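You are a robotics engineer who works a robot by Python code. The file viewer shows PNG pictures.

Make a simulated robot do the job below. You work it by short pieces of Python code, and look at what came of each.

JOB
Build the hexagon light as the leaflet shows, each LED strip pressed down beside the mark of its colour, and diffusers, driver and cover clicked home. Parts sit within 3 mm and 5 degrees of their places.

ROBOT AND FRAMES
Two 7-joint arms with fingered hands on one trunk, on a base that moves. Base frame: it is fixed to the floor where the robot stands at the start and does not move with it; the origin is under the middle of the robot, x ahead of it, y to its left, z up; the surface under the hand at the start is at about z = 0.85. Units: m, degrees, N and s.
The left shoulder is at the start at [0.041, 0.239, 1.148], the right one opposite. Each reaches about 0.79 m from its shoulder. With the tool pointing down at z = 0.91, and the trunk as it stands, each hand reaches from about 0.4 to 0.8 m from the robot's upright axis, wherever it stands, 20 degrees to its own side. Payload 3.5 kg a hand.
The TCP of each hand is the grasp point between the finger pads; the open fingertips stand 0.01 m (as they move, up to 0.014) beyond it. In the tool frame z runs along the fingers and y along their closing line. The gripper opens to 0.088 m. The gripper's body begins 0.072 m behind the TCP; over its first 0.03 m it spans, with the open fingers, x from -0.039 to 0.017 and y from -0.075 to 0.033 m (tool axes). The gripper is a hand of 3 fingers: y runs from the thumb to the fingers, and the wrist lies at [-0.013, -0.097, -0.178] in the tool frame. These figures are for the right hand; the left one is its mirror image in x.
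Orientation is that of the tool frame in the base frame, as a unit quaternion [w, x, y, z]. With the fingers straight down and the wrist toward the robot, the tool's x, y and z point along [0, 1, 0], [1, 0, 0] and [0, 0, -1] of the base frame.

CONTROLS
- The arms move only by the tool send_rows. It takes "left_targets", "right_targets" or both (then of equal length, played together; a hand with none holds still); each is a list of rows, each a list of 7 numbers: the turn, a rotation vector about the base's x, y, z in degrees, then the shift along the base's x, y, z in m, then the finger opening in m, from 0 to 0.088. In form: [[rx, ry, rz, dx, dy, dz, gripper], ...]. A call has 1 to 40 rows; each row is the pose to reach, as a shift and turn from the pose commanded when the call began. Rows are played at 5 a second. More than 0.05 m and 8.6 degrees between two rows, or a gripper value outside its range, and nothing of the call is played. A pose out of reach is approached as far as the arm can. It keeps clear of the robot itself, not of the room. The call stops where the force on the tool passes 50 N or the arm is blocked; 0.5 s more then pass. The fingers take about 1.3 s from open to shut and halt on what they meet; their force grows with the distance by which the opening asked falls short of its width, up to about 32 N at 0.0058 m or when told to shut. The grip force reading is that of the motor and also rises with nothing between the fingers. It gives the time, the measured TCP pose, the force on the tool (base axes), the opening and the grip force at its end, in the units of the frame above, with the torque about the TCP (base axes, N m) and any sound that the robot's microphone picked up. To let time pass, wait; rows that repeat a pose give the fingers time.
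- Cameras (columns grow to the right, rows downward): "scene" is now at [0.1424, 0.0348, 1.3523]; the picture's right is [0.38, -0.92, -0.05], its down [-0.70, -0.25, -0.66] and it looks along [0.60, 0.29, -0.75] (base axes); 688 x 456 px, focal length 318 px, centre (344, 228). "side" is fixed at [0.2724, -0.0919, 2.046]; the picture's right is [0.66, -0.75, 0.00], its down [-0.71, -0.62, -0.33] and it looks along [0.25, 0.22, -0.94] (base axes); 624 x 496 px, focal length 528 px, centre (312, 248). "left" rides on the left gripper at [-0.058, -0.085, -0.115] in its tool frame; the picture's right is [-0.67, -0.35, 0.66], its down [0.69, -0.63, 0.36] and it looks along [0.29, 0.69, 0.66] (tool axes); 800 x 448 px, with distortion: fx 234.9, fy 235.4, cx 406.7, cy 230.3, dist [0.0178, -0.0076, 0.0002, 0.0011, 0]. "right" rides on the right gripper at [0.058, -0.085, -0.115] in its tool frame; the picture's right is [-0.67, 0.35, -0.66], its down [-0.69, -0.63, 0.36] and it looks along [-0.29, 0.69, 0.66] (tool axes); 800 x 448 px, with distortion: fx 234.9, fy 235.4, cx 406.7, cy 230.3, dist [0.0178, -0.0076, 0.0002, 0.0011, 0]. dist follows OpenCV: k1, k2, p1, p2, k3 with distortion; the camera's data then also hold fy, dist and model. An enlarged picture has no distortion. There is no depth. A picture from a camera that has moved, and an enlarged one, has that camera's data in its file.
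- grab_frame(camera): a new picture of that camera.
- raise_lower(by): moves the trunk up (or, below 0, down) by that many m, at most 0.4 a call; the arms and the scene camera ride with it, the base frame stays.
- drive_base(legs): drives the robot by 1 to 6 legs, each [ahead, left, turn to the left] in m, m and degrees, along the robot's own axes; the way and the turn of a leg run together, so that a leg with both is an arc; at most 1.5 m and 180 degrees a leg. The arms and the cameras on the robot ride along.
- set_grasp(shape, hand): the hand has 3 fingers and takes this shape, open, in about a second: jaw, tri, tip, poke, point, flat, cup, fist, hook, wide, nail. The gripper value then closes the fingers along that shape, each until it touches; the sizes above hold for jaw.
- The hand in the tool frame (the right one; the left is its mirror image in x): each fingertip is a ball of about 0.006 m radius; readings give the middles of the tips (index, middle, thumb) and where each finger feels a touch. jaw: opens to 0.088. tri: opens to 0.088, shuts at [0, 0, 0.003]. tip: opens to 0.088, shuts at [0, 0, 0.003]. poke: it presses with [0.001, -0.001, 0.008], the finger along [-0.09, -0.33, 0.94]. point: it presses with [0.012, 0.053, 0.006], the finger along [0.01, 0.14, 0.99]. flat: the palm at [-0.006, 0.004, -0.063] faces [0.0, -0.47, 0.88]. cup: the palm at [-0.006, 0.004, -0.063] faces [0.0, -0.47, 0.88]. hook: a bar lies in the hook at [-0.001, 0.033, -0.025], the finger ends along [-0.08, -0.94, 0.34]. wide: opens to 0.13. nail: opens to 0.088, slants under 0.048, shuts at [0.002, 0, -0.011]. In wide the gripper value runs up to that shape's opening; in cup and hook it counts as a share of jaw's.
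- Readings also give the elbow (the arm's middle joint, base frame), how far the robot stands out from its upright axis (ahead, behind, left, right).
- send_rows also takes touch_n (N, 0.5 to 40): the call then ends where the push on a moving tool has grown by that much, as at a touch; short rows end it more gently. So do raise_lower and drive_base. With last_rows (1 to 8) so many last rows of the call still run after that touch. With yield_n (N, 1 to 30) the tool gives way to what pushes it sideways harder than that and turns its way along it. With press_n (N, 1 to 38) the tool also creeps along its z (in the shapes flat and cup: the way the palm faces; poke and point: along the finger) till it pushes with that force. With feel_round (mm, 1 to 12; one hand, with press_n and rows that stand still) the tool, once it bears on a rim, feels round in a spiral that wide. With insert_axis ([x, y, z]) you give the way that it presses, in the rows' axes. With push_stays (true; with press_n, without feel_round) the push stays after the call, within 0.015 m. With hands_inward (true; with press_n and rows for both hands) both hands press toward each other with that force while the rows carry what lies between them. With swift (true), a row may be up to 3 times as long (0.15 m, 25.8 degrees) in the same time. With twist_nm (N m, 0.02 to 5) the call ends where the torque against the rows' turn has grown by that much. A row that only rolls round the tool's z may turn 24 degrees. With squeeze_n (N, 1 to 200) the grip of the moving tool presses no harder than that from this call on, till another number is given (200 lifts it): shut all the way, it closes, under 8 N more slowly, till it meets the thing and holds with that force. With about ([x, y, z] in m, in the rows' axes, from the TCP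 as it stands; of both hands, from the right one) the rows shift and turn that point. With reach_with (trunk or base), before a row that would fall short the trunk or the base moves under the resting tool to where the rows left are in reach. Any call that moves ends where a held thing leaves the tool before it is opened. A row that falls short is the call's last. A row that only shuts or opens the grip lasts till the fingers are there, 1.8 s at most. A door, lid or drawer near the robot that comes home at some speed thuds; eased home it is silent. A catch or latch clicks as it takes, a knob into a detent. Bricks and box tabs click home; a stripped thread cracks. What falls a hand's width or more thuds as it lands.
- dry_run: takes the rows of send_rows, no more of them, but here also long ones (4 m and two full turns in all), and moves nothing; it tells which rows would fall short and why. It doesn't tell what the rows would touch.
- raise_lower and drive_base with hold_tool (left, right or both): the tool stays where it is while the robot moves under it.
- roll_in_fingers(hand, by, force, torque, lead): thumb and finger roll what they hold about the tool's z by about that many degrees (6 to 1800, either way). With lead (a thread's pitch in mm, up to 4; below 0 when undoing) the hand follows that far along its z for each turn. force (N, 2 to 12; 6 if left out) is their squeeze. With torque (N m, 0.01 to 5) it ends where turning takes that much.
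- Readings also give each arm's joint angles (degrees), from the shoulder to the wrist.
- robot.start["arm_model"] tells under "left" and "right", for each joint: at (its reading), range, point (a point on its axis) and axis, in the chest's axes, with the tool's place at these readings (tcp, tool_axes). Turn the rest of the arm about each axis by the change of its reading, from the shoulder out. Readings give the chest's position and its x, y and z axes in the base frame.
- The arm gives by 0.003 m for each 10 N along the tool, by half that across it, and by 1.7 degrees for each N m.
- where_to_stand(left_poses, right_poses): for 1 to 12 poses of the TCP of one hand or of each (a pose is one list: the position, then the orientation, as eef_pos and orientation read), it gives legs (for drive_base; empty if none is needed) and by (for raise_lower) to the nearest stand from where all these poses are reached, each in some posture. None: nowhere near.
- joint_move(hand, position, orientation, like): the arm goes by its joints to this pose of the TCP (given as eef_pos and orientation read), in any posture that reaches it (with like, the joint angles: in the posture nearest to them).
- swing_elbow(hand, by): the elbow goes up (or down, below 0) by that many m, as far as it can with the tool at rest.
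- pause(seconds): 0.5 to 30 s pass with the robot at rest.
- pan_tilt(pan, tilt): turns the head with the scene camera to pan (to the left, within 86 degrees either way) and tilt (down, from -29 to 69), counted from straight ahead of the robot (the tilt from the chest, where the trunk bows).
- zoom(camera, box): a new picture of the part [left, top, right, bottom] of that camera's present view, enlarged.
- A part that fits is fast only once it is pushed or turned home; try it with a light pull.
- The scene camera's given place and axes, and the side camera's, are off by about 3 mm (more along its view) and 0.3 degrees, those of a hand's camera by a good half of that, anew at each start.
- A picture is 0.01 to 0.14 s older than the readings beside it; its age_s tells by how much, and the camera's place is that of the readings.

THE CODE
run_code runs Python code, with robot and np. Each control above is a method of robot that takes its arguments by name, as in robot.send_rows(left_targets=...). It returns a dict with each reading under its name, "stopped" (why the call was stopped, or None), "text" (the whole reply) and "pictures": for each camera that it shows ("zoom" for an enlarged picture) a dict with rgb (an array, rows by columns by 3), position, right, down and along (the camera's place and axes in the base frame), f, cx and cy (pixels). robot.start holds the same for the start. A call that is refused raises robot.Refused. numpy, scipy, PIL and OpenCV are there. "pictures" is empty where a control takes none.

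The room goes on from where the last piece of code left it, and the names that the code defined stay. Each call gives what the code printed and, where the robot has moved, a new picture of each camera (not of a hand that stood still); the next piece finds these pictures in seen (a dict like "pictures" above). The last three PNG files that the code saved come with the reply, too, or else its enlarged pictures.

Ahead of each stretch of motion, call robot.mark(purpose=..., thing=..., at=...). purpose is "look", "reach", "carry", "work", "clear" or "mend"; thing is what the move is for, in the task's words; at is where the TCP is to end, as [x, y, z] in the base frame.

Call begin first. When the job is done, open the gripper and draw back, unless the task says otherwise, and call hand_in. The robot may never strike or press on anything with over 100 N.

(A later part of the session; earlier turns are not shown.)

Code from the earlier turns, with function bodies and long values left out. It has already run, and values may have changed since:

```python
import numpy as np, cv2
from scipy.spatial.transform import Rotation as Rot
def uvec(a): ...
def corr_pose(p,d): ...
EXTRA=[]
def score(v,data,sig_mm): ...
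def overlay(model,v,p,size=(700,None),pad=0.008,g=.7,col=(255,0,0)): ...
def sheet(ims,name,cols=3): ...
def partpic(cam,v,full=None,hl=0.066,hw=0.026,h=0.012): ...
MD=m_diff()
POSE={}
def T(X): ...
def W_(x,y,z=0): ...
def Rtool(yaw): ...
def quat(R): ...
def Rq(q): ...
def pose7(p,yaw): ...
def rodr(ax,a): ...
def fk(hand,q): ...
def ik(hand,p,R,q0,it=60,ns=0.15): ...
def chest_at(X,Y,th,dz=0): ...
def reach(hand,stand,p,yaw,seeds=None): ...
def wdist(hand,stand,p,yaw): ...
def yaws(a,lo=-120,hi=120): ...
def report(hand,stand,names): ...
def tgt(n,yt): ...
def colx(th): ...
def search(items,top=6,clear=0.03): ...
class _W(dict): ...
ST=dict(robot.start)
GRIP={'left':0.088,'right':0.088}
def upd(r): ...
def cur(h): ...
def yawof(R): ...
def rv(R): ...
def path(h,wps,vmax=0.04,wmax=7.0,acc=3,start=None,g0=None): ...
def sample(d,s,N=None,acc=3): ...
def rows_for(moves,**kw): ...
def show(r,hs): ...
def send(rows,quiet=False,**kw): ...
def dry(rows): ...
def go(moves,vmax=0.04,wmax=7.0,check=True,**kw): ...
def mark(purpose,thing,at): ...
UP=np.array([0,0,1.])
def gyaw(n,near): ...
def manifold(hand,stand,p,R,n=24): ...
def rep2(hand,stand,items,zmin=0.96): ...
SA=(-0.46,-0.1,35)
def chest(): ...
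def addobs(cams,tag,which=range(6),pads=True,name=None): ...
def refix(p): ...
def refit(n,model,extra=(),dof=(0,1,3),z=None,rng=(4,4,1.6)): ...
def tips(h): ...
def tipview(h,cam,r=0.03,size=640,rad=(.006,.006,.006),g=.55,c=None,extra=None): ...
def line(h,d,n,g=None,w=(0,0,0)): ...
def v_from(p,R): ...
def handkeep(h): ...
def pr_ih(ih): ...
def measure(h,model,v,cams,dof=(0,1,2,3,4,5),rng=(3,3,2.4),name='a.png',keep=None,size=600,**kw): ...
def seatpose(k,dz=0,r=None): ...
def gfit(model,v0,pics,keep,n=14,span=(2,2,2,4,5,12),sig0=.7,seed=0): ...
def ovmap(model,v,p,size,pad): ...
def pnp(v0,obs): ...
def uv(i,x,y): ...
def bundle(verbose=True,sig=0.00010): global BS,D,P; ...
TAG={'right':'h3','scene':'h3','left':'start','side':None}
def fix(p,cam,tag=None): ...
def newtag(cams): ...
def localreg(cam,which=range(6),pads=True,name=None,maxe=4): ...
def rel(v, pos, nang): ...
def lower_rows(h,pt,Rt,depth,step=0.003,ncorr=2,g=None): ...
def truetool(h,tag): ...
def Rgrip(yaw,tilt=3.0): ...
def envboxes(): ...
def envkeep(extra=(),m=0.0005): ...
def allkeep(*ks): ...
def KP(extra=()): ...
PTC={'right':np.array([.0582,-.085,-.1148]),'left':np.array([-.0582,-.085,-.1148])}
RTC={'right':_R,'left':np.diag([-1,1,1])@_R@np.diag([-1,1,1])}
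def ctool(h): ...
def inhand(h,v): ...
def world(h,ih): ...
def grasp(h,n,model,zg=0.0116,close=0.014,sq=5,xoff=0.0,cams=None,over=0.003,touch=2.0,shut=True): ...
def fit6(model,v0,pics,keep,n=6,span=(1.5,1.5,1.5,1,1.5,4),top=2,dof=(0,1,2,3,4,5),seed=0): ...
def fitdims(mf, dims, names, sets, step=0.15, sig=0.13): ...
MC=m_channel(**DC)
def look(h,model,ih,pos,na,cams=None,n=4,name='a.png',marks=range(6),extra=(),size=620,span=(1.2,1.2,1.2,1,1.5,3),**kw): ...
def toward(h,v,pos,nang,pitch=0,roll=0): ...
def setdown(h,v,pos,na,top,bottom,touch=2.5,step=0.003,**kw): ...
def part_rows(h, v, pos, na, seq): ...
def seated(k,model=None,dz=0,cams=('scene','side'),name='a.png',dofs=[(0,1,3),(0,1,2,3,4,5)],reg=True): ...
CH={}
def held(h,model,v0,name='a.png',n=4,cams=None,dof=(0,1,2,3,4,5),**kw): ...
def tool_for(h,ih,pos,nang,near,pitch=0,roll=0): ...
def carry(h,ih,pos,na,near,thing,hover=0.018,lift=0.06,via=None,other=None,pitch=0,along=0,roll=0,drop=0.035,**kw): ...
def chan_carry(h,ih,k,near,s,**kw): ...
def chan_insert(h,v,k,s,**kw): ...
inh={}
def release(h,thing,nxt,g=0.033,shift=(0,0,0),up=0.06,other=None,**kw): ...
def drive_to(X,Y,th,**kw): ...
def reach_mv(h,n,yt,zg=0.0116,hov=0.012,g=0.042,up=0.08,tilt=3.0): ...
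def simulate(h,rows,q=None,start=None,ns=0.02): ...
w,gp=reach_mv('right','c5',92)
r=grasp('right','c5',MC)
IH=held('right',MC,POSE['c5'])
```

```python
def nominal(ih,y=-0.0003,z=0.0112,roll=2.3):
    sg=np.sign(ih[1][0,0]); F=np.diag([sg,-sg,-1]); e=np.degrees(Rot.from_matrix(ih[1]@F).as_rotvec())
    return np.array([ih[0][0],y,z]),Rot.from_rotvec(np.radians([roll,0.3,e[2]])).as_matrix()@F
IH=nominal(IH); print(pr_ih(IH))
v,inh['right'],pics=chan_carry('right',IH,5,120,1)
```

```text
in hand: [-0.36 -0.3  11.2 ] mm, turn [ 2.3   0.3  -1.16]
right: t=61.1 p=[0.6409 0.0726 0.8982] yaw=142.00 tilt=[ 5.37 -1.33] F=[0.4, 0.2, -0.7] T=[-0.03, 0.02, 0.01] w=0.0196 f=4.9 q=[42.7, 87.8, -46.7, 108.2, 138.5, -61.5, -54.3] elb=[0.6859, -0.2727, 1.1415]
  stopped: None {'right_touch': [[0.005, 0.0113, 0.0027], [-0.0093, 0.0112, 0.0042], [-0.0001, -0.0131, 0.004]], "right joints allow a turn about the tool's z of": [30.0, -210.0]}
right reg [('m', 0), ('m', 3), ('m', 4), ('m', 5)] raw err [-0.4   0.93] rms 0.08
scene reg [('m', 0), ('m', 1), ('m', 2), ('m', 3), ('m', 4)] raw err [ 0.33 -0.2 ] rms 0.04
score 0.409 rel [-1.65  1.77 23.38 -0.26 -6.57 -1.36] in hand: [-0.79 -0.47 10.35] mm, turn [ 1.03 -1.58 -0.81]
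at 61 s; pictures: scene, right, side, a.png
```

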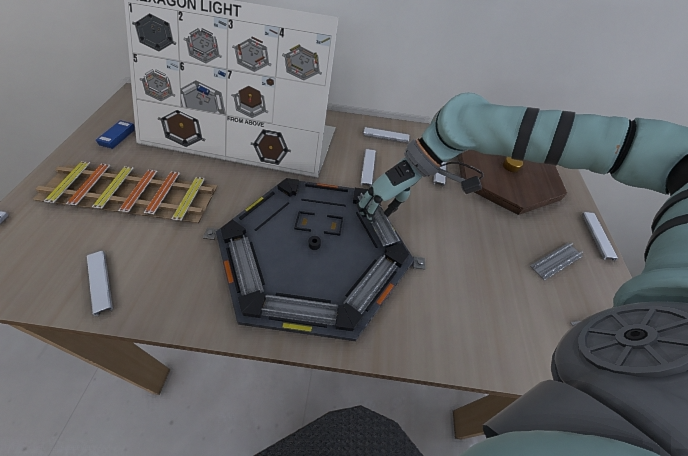

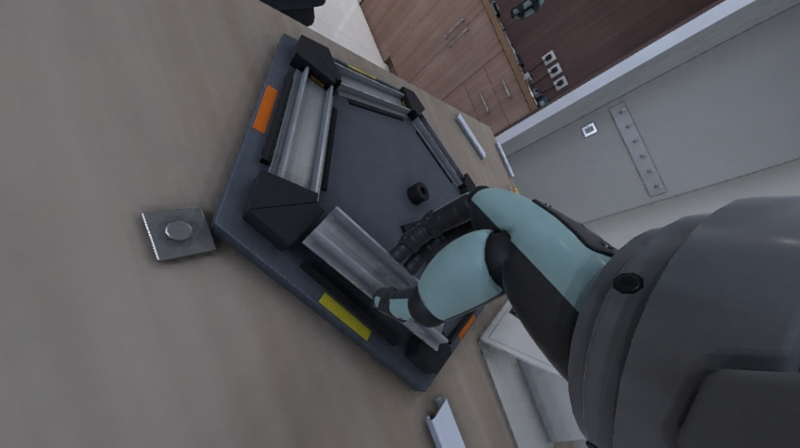

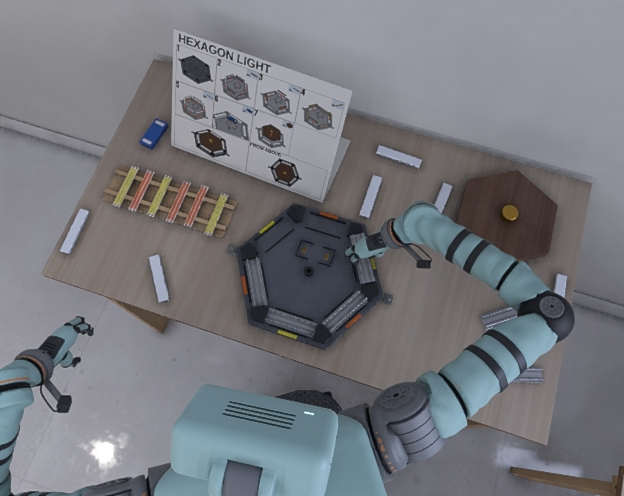

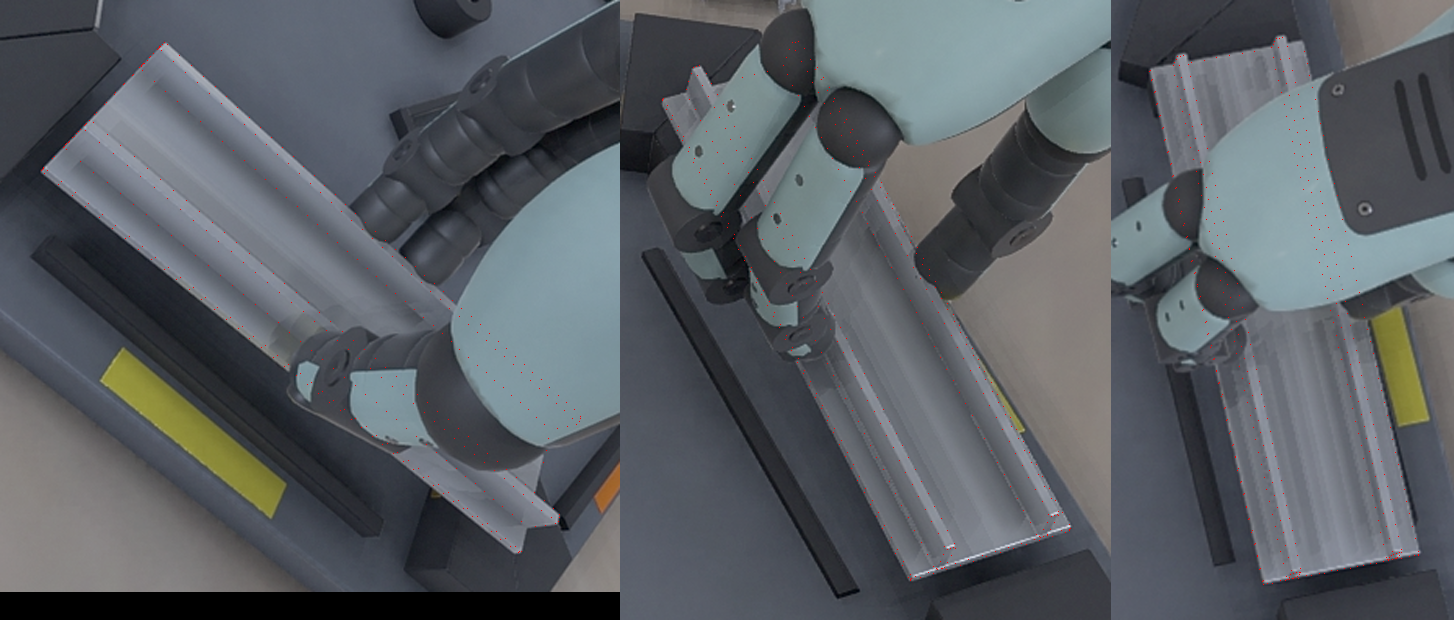

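```python
v,inh['right'],pics=chan_insert('right',v,5,1)
for n,yt in [('c3',36),('c4',17)]:
    w,gp=reach_mv('right',n,yt); p,R=cur('right'); rows=rows_for({'right':[(p+UP*.06,None,None)]+w}); print(n,dry(rows)[:260])
```

```text
right: t=63.7 p=[0.6373 0.0755 0.8762] yaw=141.84 tilt=[-0.39  1.59] F=[0.2, 0.8, 0.3] T=[0.01, -0.02, 0.02] w=0.0196 f=5.0 q=[45.9, 82.8, -50.3, 103.3, 138.9, -68.0, -49.0] elb=[0.6896, -0.2513, 1.1253]
  stopped: None {'right_touch': [[0.0048, 0.0106, 0.0018], [-0.0089, 0.0117, 0.0024], [-0.0003, -0.012, 0.0026]], "right joints allow a turn about the tool's z of": [40.0, -210.0]}
right reg [('m', 0), ('m', 4), ('m', 5)] raw err [0.13 0.2 ] rms 0.03
scene reg [('m', 0), ('m', 1), ('m', 2), ('m', 3), ('m', 4)] raw err [ 0.35 -0.22] rms 0.04
score 0.41 rel [-0.19 -2.13  2.56  0.02  0.12 -0.53] in hand: [-0.91 -0.36 10.68] mm, turn [ 0.52 -1.22 -0.89]
c3 every row is in reach
right fingertips at the last pose, as now bent (base frame): [[0.768, -0.242, 0.871], [0.781, -0.248, 0.872], [0.756, -0.272, 0.87]]
c4 right hand would fall short: row 11, 12, 13, 14, 15, 16, 17, 18, 19 (row 11: joint 2, 5 at its end (1 is at the shoulder); short by 0.009 m and 2.0 degrees; another posture of the arm reaches the last pose; with reach_with the robot looks for a place from whic
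at 64 s; pictures: scene, right, side, a.png
```

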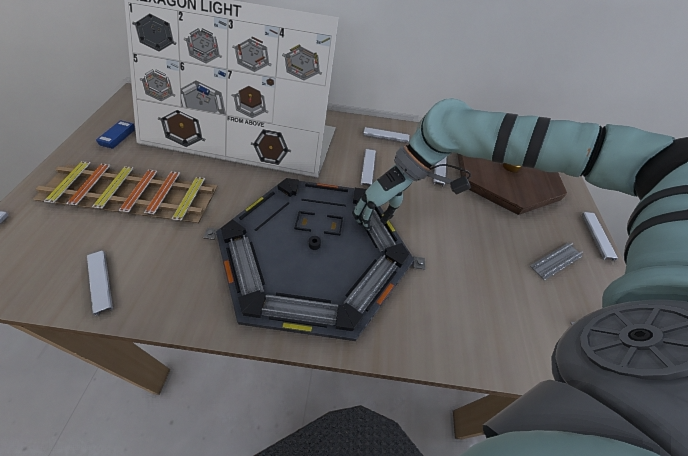

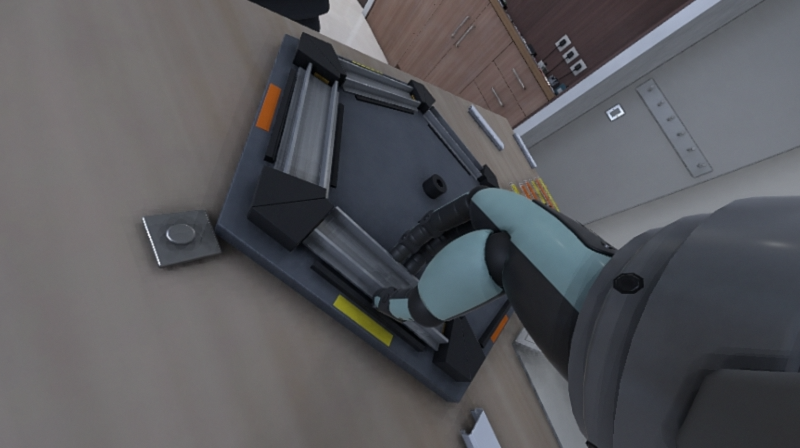

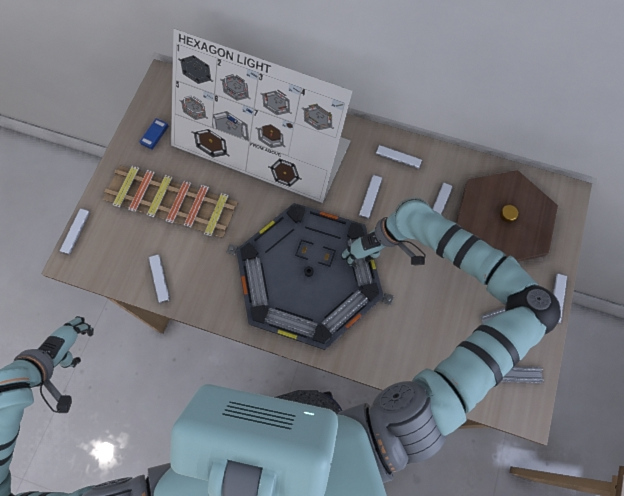

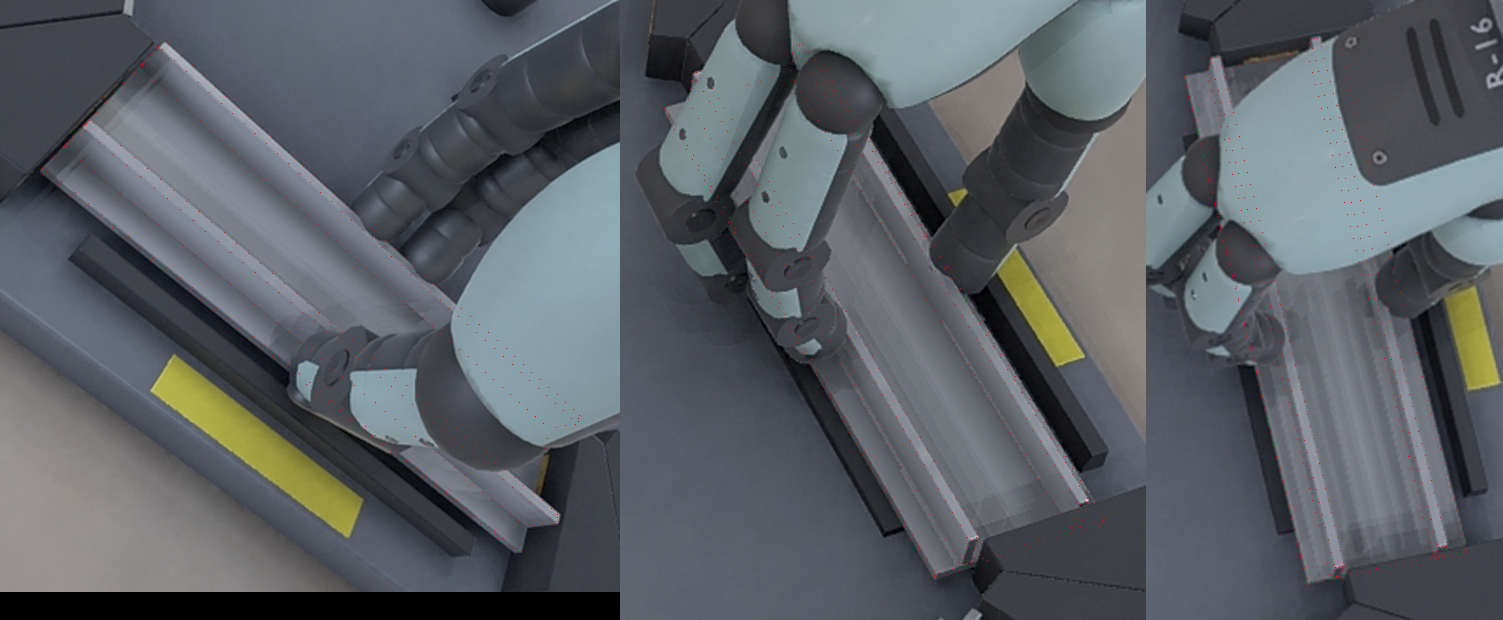

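```python
CMD={}; LOG=[]
def rawtool(h):
    f=robot.grab_frame(camera=h)['pictures'][h]; t0_,R0_=corr_pose(f,np.zeros(6)); R=R0_@RTC[h].T; return t0_-R@PTC[h],R
for h in('left','right'): CMD[h]=(0.5*(rawtool(h)[0]+cur(h)[0]),rawtool(h)[1])
def send(rows,quiet=False,**kw):
    a={h+'_targets':[[float(x) for x in row[:6]]+[float(np.clip(row[6],0,0.088))] for row in rr] for h,rr in rows.items()}
    r=upd(robot.send_rows(**a,**kw))
    for h,rr in rows.items():
        GRIP[h]=float(rr[-1][6]); p0,R0=CMD[h]; pm=0.5*(rawtool(h)[0]+cur(h)[0]); row=np.array(rr[-1])
        if r['stopped'] and 'commanded pose is now the measured' in r['stopped']: CMD[h]=(pm,cur(h)[1])
        else:
            if r['stopped']:
                full=np.vstack([np.r_[np.zeros(6),rr[0][6]],rr]); t=np.linspace(0,len(rr),len(rr)*40+1); dn=np.stack([np.interp(t,np.arange(len(full)),full[:,j]) for j in range(7)],1)
                row=dn[np.argmin(np.linalg.norm(p0+dn[:,3:6]-pm,axis=1))]
            pc=p0+row[3:6]; Rc=Rot.from_rotvec(np.radians(row[:3])).as_matrix()@R0
            if 'press_n' in kw:
                ax=np.array(kw.get('insert_axis',Rc[:,2])); pc=pc+ax*((pm-pc)@ax)
            CMD[h]=(pc,Rc)
        e1=(rawtool(h)[0]-CMD[h][0])*1000; e2=(cur(h)[0]-CMD[h][0])*1000; LOG.append((h,ST['time_s'],e1,e2))
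        if not quiet: print(f'  [{h}] cam-cmd {e1.round(1)} eef-cmd {e2.round(1)} rot {rv(rawtool(h)[1]@CMD[h][1].T).round(2)}')
    if not quiet: show(r,rows.keys())
    return r
def show(r,hs):
    for h in hs:
        p,R=cur(h); tl=rv(R@Rtool(yawof(R)).T)
        print(f"{h}: t={ST['time_s']} p={p} yaw={yawof(R):.1f} tilt={tl[:2].round(1)} F={ST[h+'_wrist_force']} w={ST[h+'_width']} f={ST[h+'_finger_force']} q={np.round(ST[h+'_joint angles']).astype(int).tolist()} elbT={T(ST[h+'_elbow']).round(2)}")
    ex={k:v for k,v in r.items() if k not in robot.start and k not in('pictures',) and not k.startswith('stopped') and 'joints allow' not in k}
    if r.get('stopped') or ex: print('  stopped:',(r.get('stopped') or '')[:110],ex)
def sample(d,s,N=None,acc=2.5,dec=5.0,pw=1.6):
    S=s[-1]
    def prof(N):
        t=np.linspace(0,N,2001); k=min(1,N/(acc+dec)); vel=np.minimum(1,np.minimum(t/(acc*k),((N-t)/(dec*k))**pw)); return t,np.cumsum(vel)*N/2000,k
    if N is None:
        N=3
        while prof(N)[1][-1]*prof(N)[2]**1.5<S: N+=1
    t,x,_=prof(N); si=np.interp(np.arange(1,N+1),t,x/x[-1]*S); si[-1]=S
    return np.stack([np.interp(si,s,d[:,j]) for j in range(7)],1)
pos,na=seatpose(5)
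r=send({'right':part_rows('right',v,pos,na,[(0,-0.1,2.8,0,0,0,None,3)])},touch_n=5)
v,inh['right'],pics=look('right',MC,inh['right'],pos,na,n=2)
```

```text
[right] cam-cmd [-2.7 -1.2 -0.3] eef-cmd [-0.3 -1.6 -1.3] rot [-0.3   0.38  0.08]
right: t=64.7 p=[0.638  0.0726 0.8753] yaw=141.9 tilt=[-0.9  1.2] F=[-2.5, 2.8, 0.6] w=0.0194 f=4.5 q=[46, 83, -50, 103, 139, -68, -49] elbT=[-0.02 -0.43  0.28]
  stopped:  {'right_touch': [[0.0047, 0.0122, 0.0043], [-0.0086, 0.0131, 0.0029], [0.0001, -0.0133, 0.0034]]}
right reg [('m', 0), ('m', 4), ('m', 5)] raw err [1.09 2.24] rms 0.03
scene reg [('m', 0), ('m', 1), ('m', 2), ('m', 3), ('m', 4)] raw err [ 0.34 -0.26] rms 0.06
score 0.39 rel [ 0.54 -1.19  2.34  0.41 -0.28  0.7 ] in hand: [-0.95  0.62 10.58] mm, turn [ 1.29 -1.85 -1.28]
at 65 s; pictures: scene, side, a.png
```

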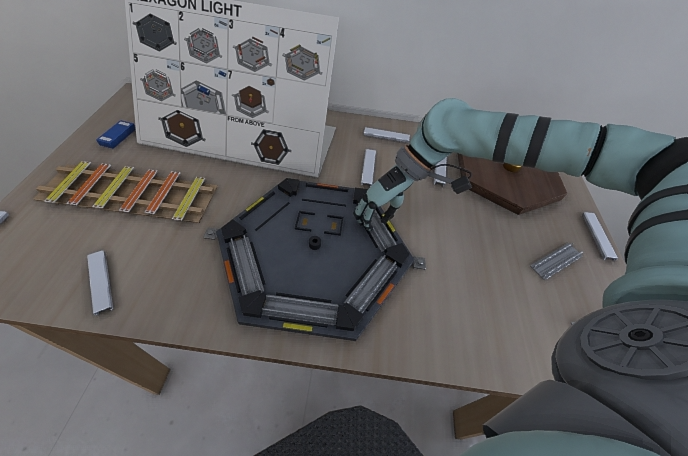

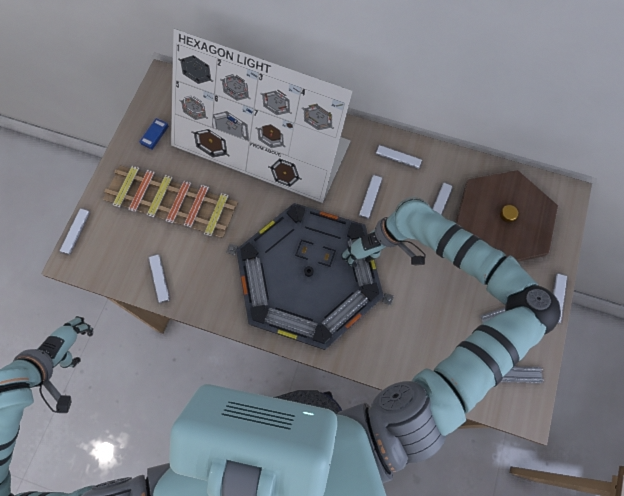

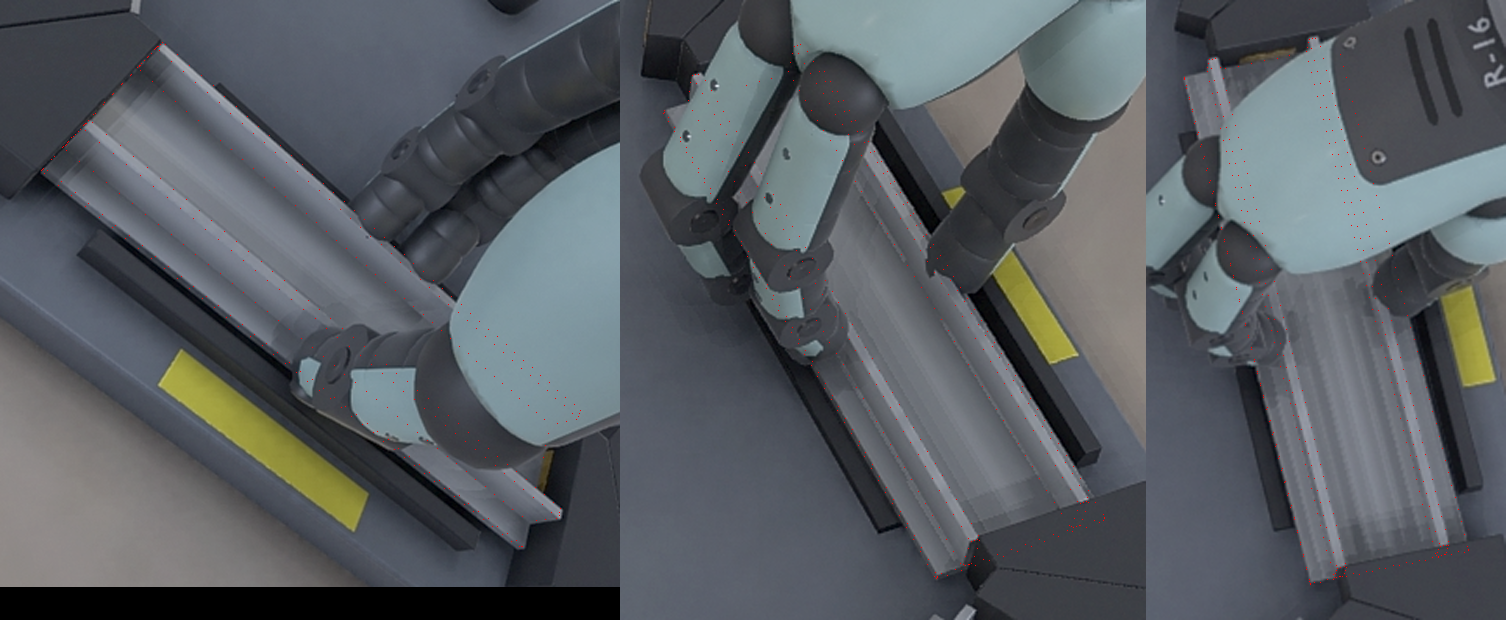

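```python
mark('clear','channel',cur('right')[0]+UP*.06)
r=send({'right':np.array([np.r_[0,0,0,0,0,0.0012,0.014],np.r_[0,0,0,0,0,0.0025,0.014],np.r_[0,0,0,0,0,0.0025,0.033]])})
w,gp=reach_mv('right','c3',36); p,R=cur('right'); mark('reach','channel',gp)
r=go({'right':[(p+UP*.07,None,None)]+w})
CH[5],_=seated(5)
```

```text
[right] cam-cmd [-0.5  0.5  0.2] eef-cmd [ 1.2 -2.   0.8] rot [-0.2   0.3  -0.03]
right: t=66.3 p=[0.6395 0.0722 0.8799] yaw=141.9 tilt=[-0.9  1.2] F=[0.4, -0.1, 0.3] w=0.0306 f=0.0 q=[46, 83, -50, 103, 139, -69, -48] elbT=[-0.01 -0.43  0.27]
  [right] cam-cmd [-1.1 -0.8 -1.2] eef-cmd [ 1.9 -1.8 -1.5] rot [0.02 0.42 0.06]
right: t=70.2 p=[ 0.7642 -0.2556  0.8724] yaw=59.0 tilt=[ 2.4 -1.6] F=[0.1, -0.4, -0.9] w=0.0392 f=0.0 q=[91, 143, -133, 111, 156, -22, -67] elbT=[-0.25 -0.55  0.38]
scene reg [('m', 0), ('m', 1), ('m', 2), ('m', 3), ('m', 4), ('m', 5)] raw err [ 0.31 -0.26] rms 0.03
seat 5 0.46 [-0.67  0.32  0.    0.24  0.    0.  ]
seat 5 0.463 [-1.81  0.1   0.69  0.25 -0.03  0.17]
at 70 s; pictures: scene, right, side, a.png
```

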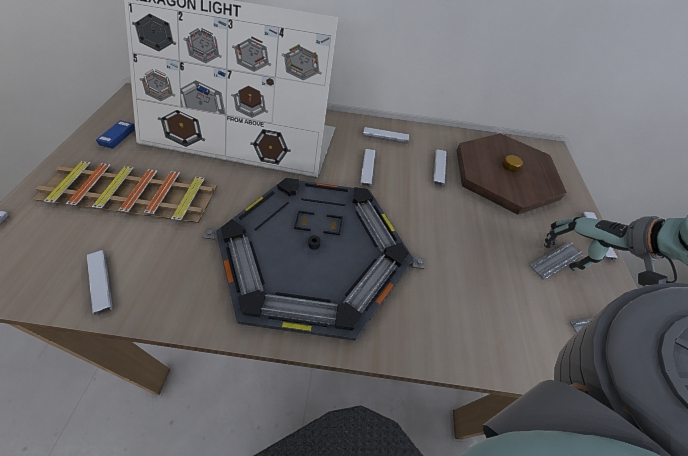

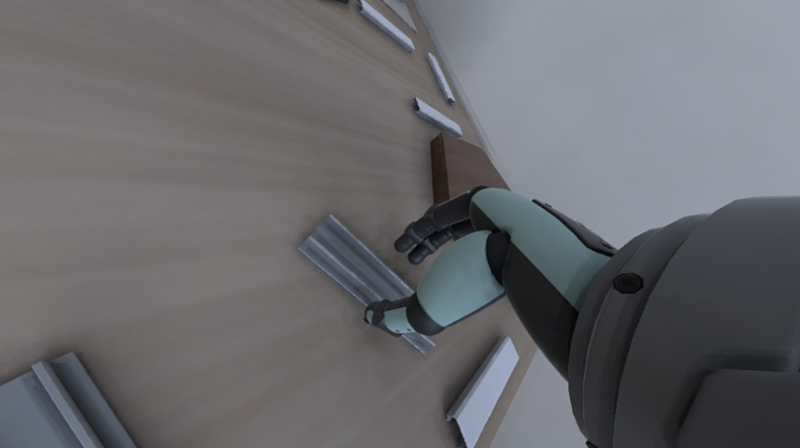

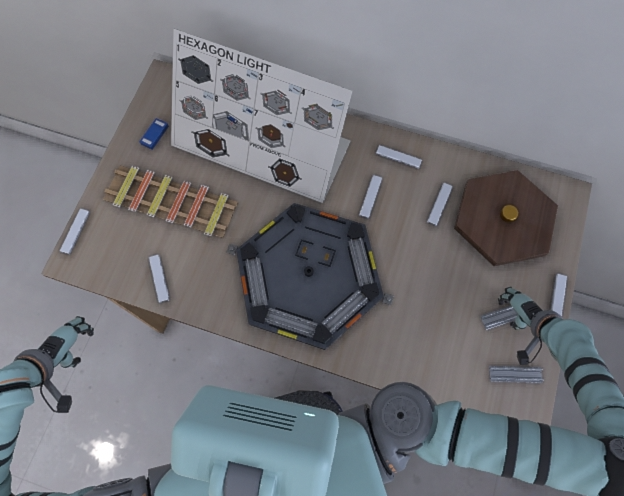

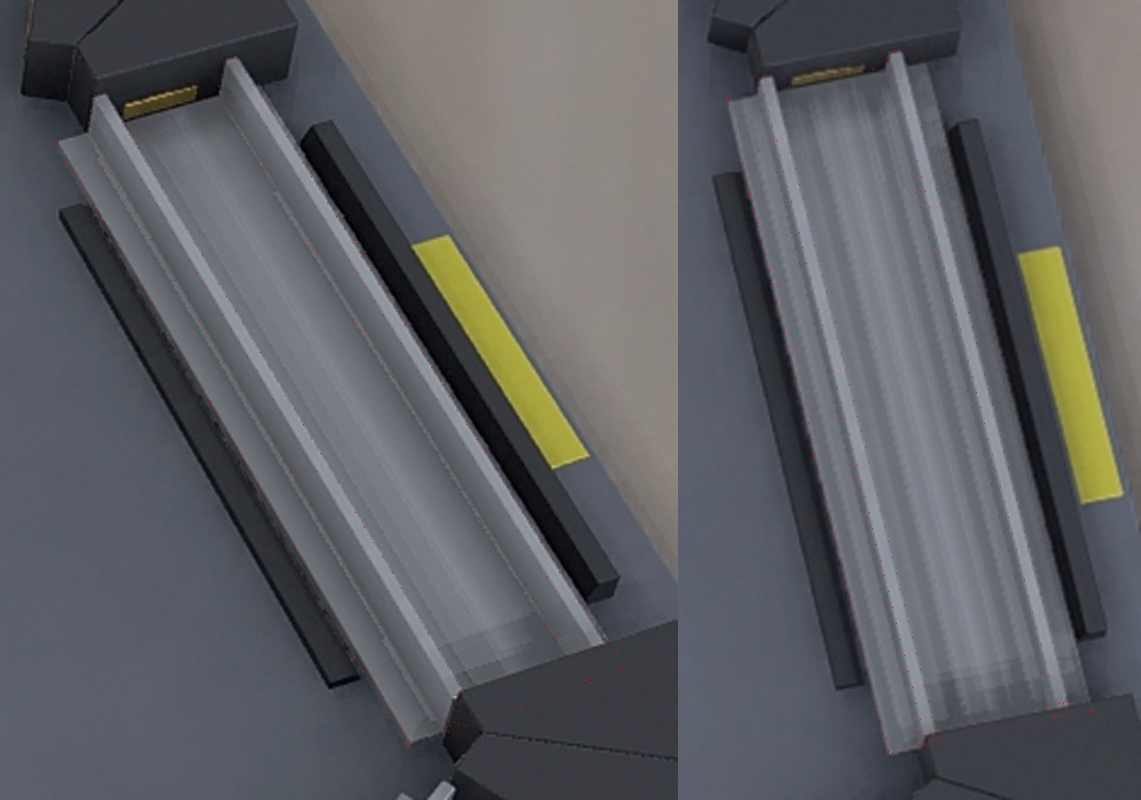

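```python
print(dry({'right':line('right',[0,0,-0.016],2)})[:200])
r=grasp('right','c3',MC)
IH=nominal(held('right',MC,POSE['c3'],name=None,n=2,dof=(0,1,3,5)))
def carry(h,ih,pos,na,near,thing,hover=0.018,lift=0.06,via=None,other=None,pitch=0,along=0,roll=0,drop=0.035,test=False,**kw):
    pt,Rt=tool_for(h,ih,pos+UP*hover+uvec(na-90)*along,na,near+P[3],pitch,roll); p,R=cur(h); pt=pt+(p-ctool(h)[0])
    mv={h:[(np.r_[p[:2],max(p[2]+lift,pt[2]+0.03)],None,None)]+(via or [])+[(pt+UP*drop,Rt,None),(pt,None,None)]}
    if other: mv.update(other)
    if test: return rows_for(mv)
    mark('carry',thing,pt-UP*(hover-0.004))
    return go(mv,**kw)
pos,na=seatpose(1)
for s_ in(-1,1):
  for via in (None,[(W_(0.16,-0.2,0.09),Rgrip(P[3]+50),None)]):
    rows=carry('right',IH,pos,na,60,'channel',hover=0.0215,pitch=-5*s_,via=via,test=True); o=simulate('right',rows['right']); print(dry(rows)[:150],min(x[2] for x in o),o[-1][0].round())
```

```text
every row is in reach
right fingertips at the last pose, as now bent (base frame): [[0.773, -0.23, 0.854], [0.785, -0.236, 0.856], [0.75, -0.278, 0.853]]
centre by [ 0.8 -1.5  0. ] -0.13 height 10.0 score 0.369
  [right] cam-cmd [-0.1 -0.9  0.1] eef-cmd [ 1.3 -1.9 -0.1] rot [0.   0.35 0.19]
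right: t=72.1 p=[ 0.7644 -0.2572  0.8619] yaw=59.0 tilt=[ 2.4 -1.6] F=[0.3, 0.8, 0.0] w=0.0404 f=0.0 q=[94, 143, -136, 109, 156, -22, -68] elbT=[-0.25 -0.55  0.38]
  stopped: stopped in row 6 (right hand): the force on the tool changed by as much as was asked; the commanded pose now l {}
[[0.0052, 0.0255, 0.0039], [-0.0095, 0.0265, 0.0034], [-0.0002, -0.0268, 0.0031]]
  [right] cam-cmd [-0.3 -0.6 -0.5] eef-cmd [ 1.1 -1.6 -0.7] rot [-0.03  0.34  0.18]
right: t=73.0 p=[ 0.7642 -0.2569  0.8616] yaw=59.0 tilt=[ 2.3 -1.6] F=[-0.3, 0.6, 0.9] w=0.0198 f=4.9 q=[94, 143, -136, 110, 156, -22, -68] elbT=[-0.25 -0.55  0.38]
  stopped:  {'right_touch': [[0.0055, 0.0112, 0.0053], [-0.009, 0.0109, 0.0034], [0.0005, -0.0155, 0.0045]]}
[[0.0062, 0.0144, 0.0046], [-0.0093, 0.0148, 0.0039], [0.0003, -0.0175, 0.0015]]
score 0.376 [  0.7622  -0.2564   0.8511 -30.5038   0.       0.9569] in hand: [ 0.33 -1.2  10.7 ] mm, turn [ 1.89 -0.01 -0.49]
right hand would fall short: row 11, 12, 13, 14, 15, 16, 17, 18, 19, 20 (row 11: joint 2, 5 at its end (1 is at the shoulder); short by 0.029 m and 1. 0.0 [-48. 147.  25. 110. 164.  27. -41.]
every row is in reach
right fingertips at the last pose, as now bent (base frame): [[0.552, 0.288, 0.892], [0.567, 0.287, 0.894], [0.554, 0.256, 0.893 3.6547420074379033 [ 57.  45. -47. 106.  65. -86.  61.]
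right hand would fall short: row 12, 13, 14, 15, 16, 17, 18, 19, 20 (row 12: joint 2, 5 at its end (1 is at the shoulder); short by 0.029 m and 1.0 de 0.0 [-53. 147.  31. 103. 164.  14. -25.]
every row is in reach
right fingertips at the last pose, as now bent (base frame): [[0.553, 0.288, 0.893], [0.568, 0.287, 0.893], [0.555, 0.256, 0.893 3.655080834546567 [ 56.  48. -45. 103.  72. -76.  57.]
at 73 s; pictures: scene, right, side, 697_zoom.png, 708_zoom.png
```

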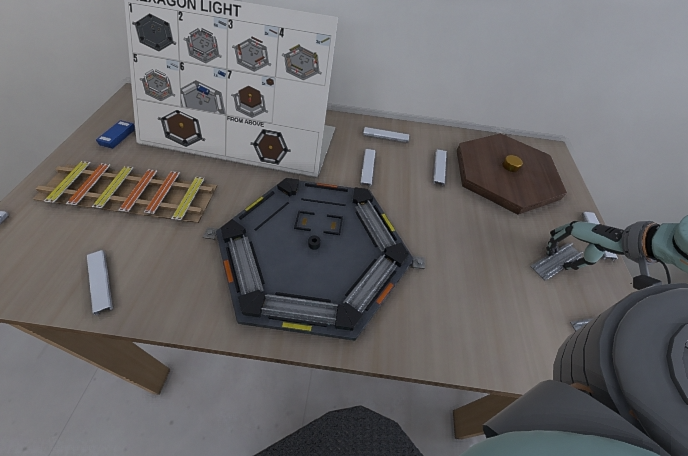

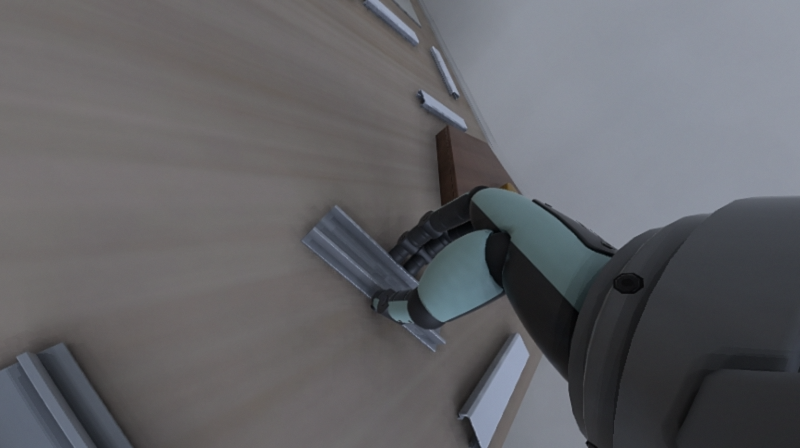

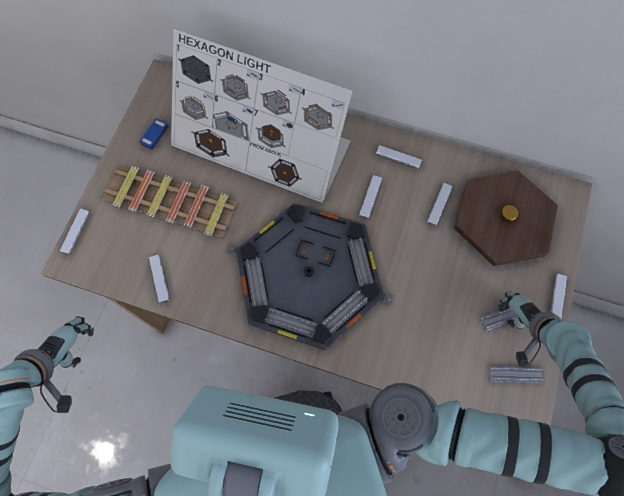

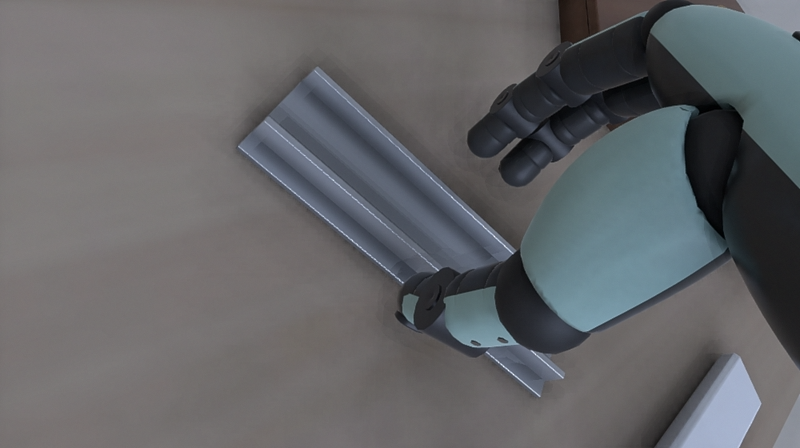

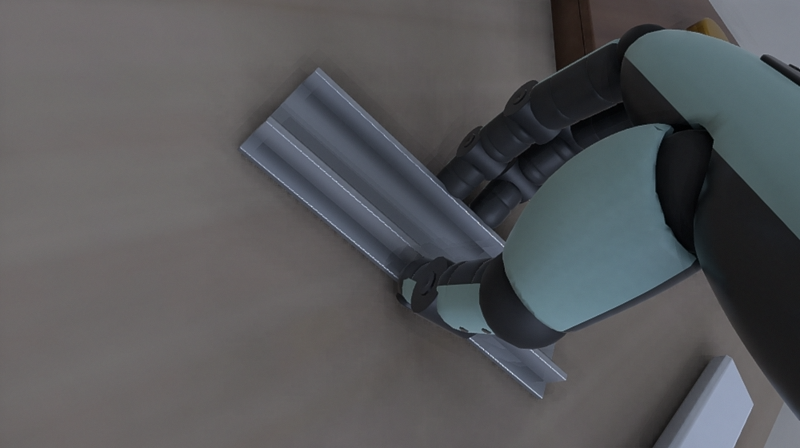

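```python
v,inh['right'],pics=chan_carry('right',IH,1,60,1,via=[(W_(0.16,-0.2,0.09),Rgrip(P[3]+50),None)])
```

```text
[right] cam-cmd [-0.3 -0.  -0.8] eef-cmd [ 0.8 -0.1 -0.6] rot [-0.18  0.21  0.  ]
right: t=77.6 p=[0.5546 0.2748 0.8956] yaw=81.9 tilt=[3.  4.5] F=[-0.7, 0.1, -1.0] w=0.0183 f=4.9 q=[62, 54, -55, 105, 72, -69, 61] elbT=[ 0.02 -0.28  0.22]
  stopped:  {'right_touch': [[0.0057, 0.0096, 0.0045], [-0.0094, 0.0108, 0.0024], [-0.0002, -0.0147, 0.0029]]}
right reg [('m', 2)] raw err [-0.21 -0.31] rms 0.02
scene reg [('m', 0), ('m', 2), ('m', 3), ('m', 4), ('m', 5)] raw err [ 0.31 -0.18] rms 0.04
score 0.388 rel [-2.69 -1.3  22.12  1.64 -5.21  0.12] in hand: [ 0.45 -2.13 10.68] mm, turn [ 2.4   0.39 -2.31]
at 78 s; pictures: scene, right, side, a.png
```

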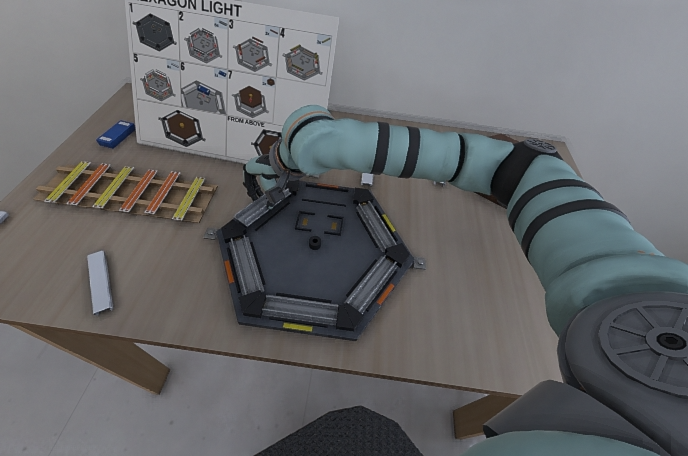

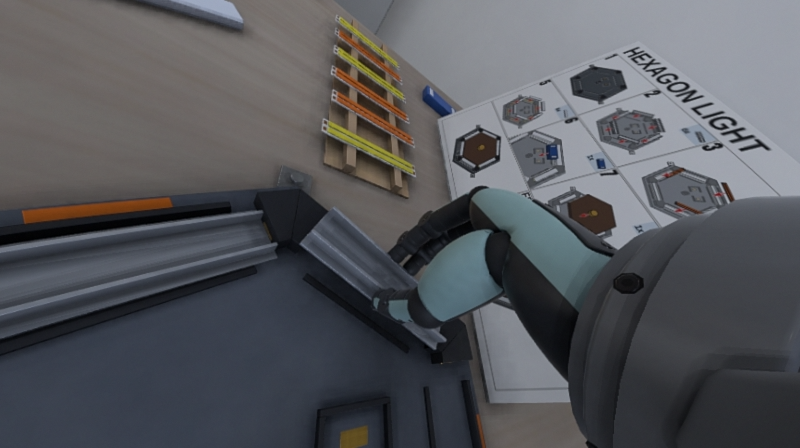

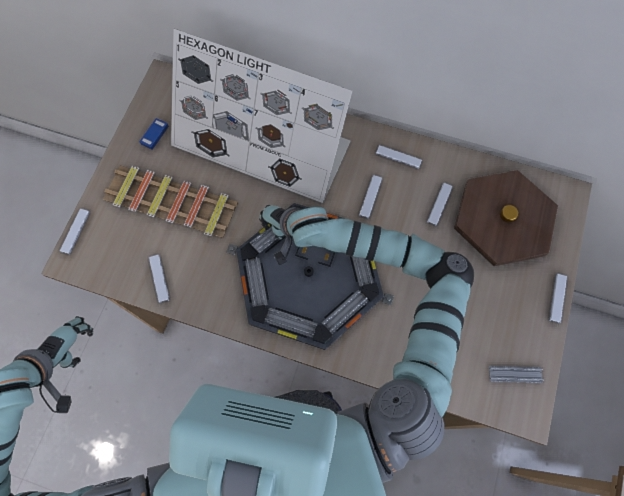

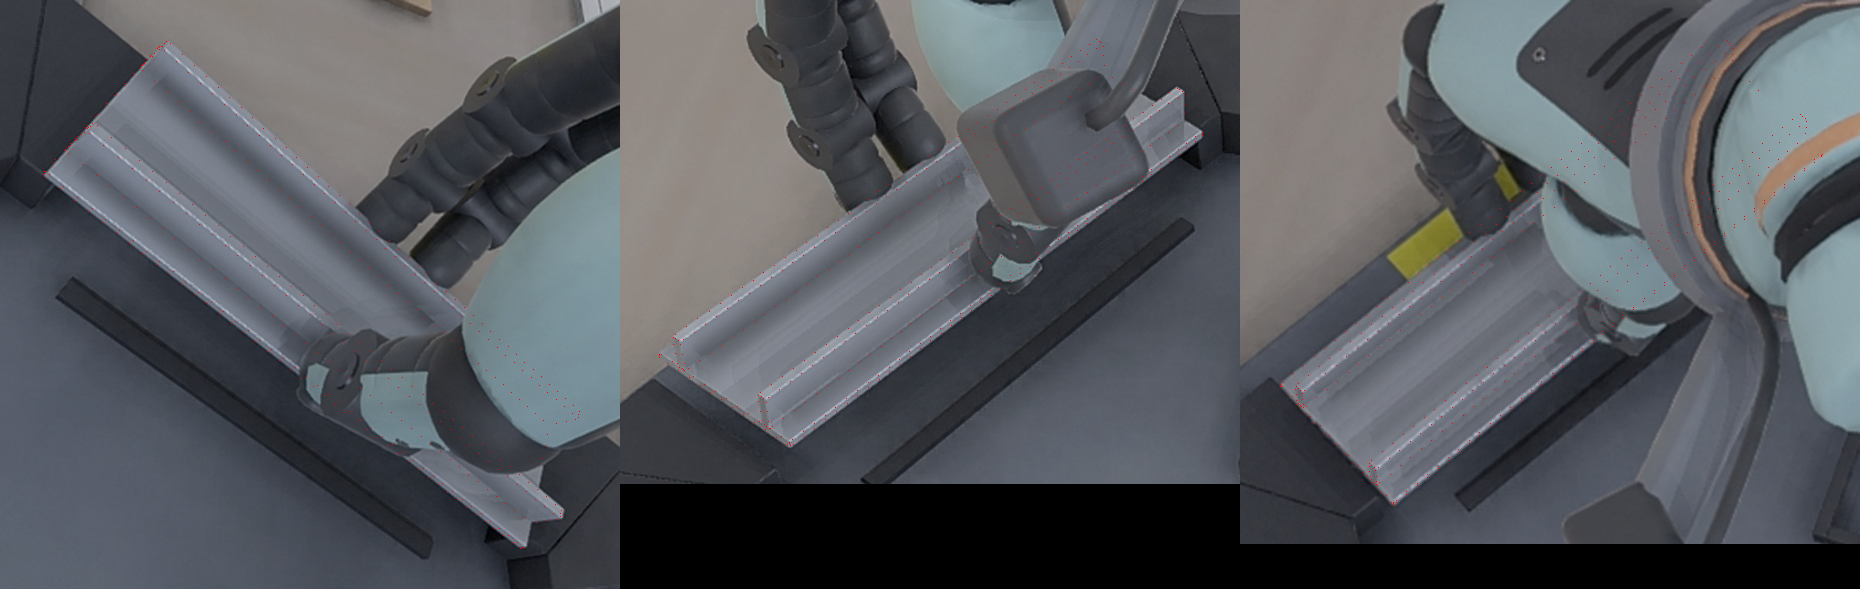

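```python
v,inh['right'],pics=chan_insert('right',v,1,1)
```

```text
[right] cam-cmd [-1.8  1.3 -0.2] eef-cmd [ 0.4 -1.3 -0.8] rot [0.1  0.02 0.22]
right: t=79.9 p=[0.5564 0.2746 0.8776] yaw=80.8 tilt=[ 2.5 -0.9] F=[0.2, 0.2, 0.3] w=0.0202 f=4.5 q=[62, 51, -57, 105, 65, -72, 65] elbT=[ 0.02 -0.28  0.21]
  stopped:  {'right_touch': [[0.0054, 0.011, 0.0044], [-0.0099, 0.0099, 0.0031], [-0.001, -0.0143, 0.0027]]}
right no marks
scene reg [('m', 2), ('m', 3), ('m', 4), ('m', 5)] raw err [ 0.34 -0.19] rms 0.04
score 0.343 rel [-0.35  0.81  4.51  0.28  0.71  3.49] in hand: [-0.57 -2.5  10.48] mm, turn [-0.83 -0.04 -2.37]
at 80 s; pictures: scene, right, side, a.png
```

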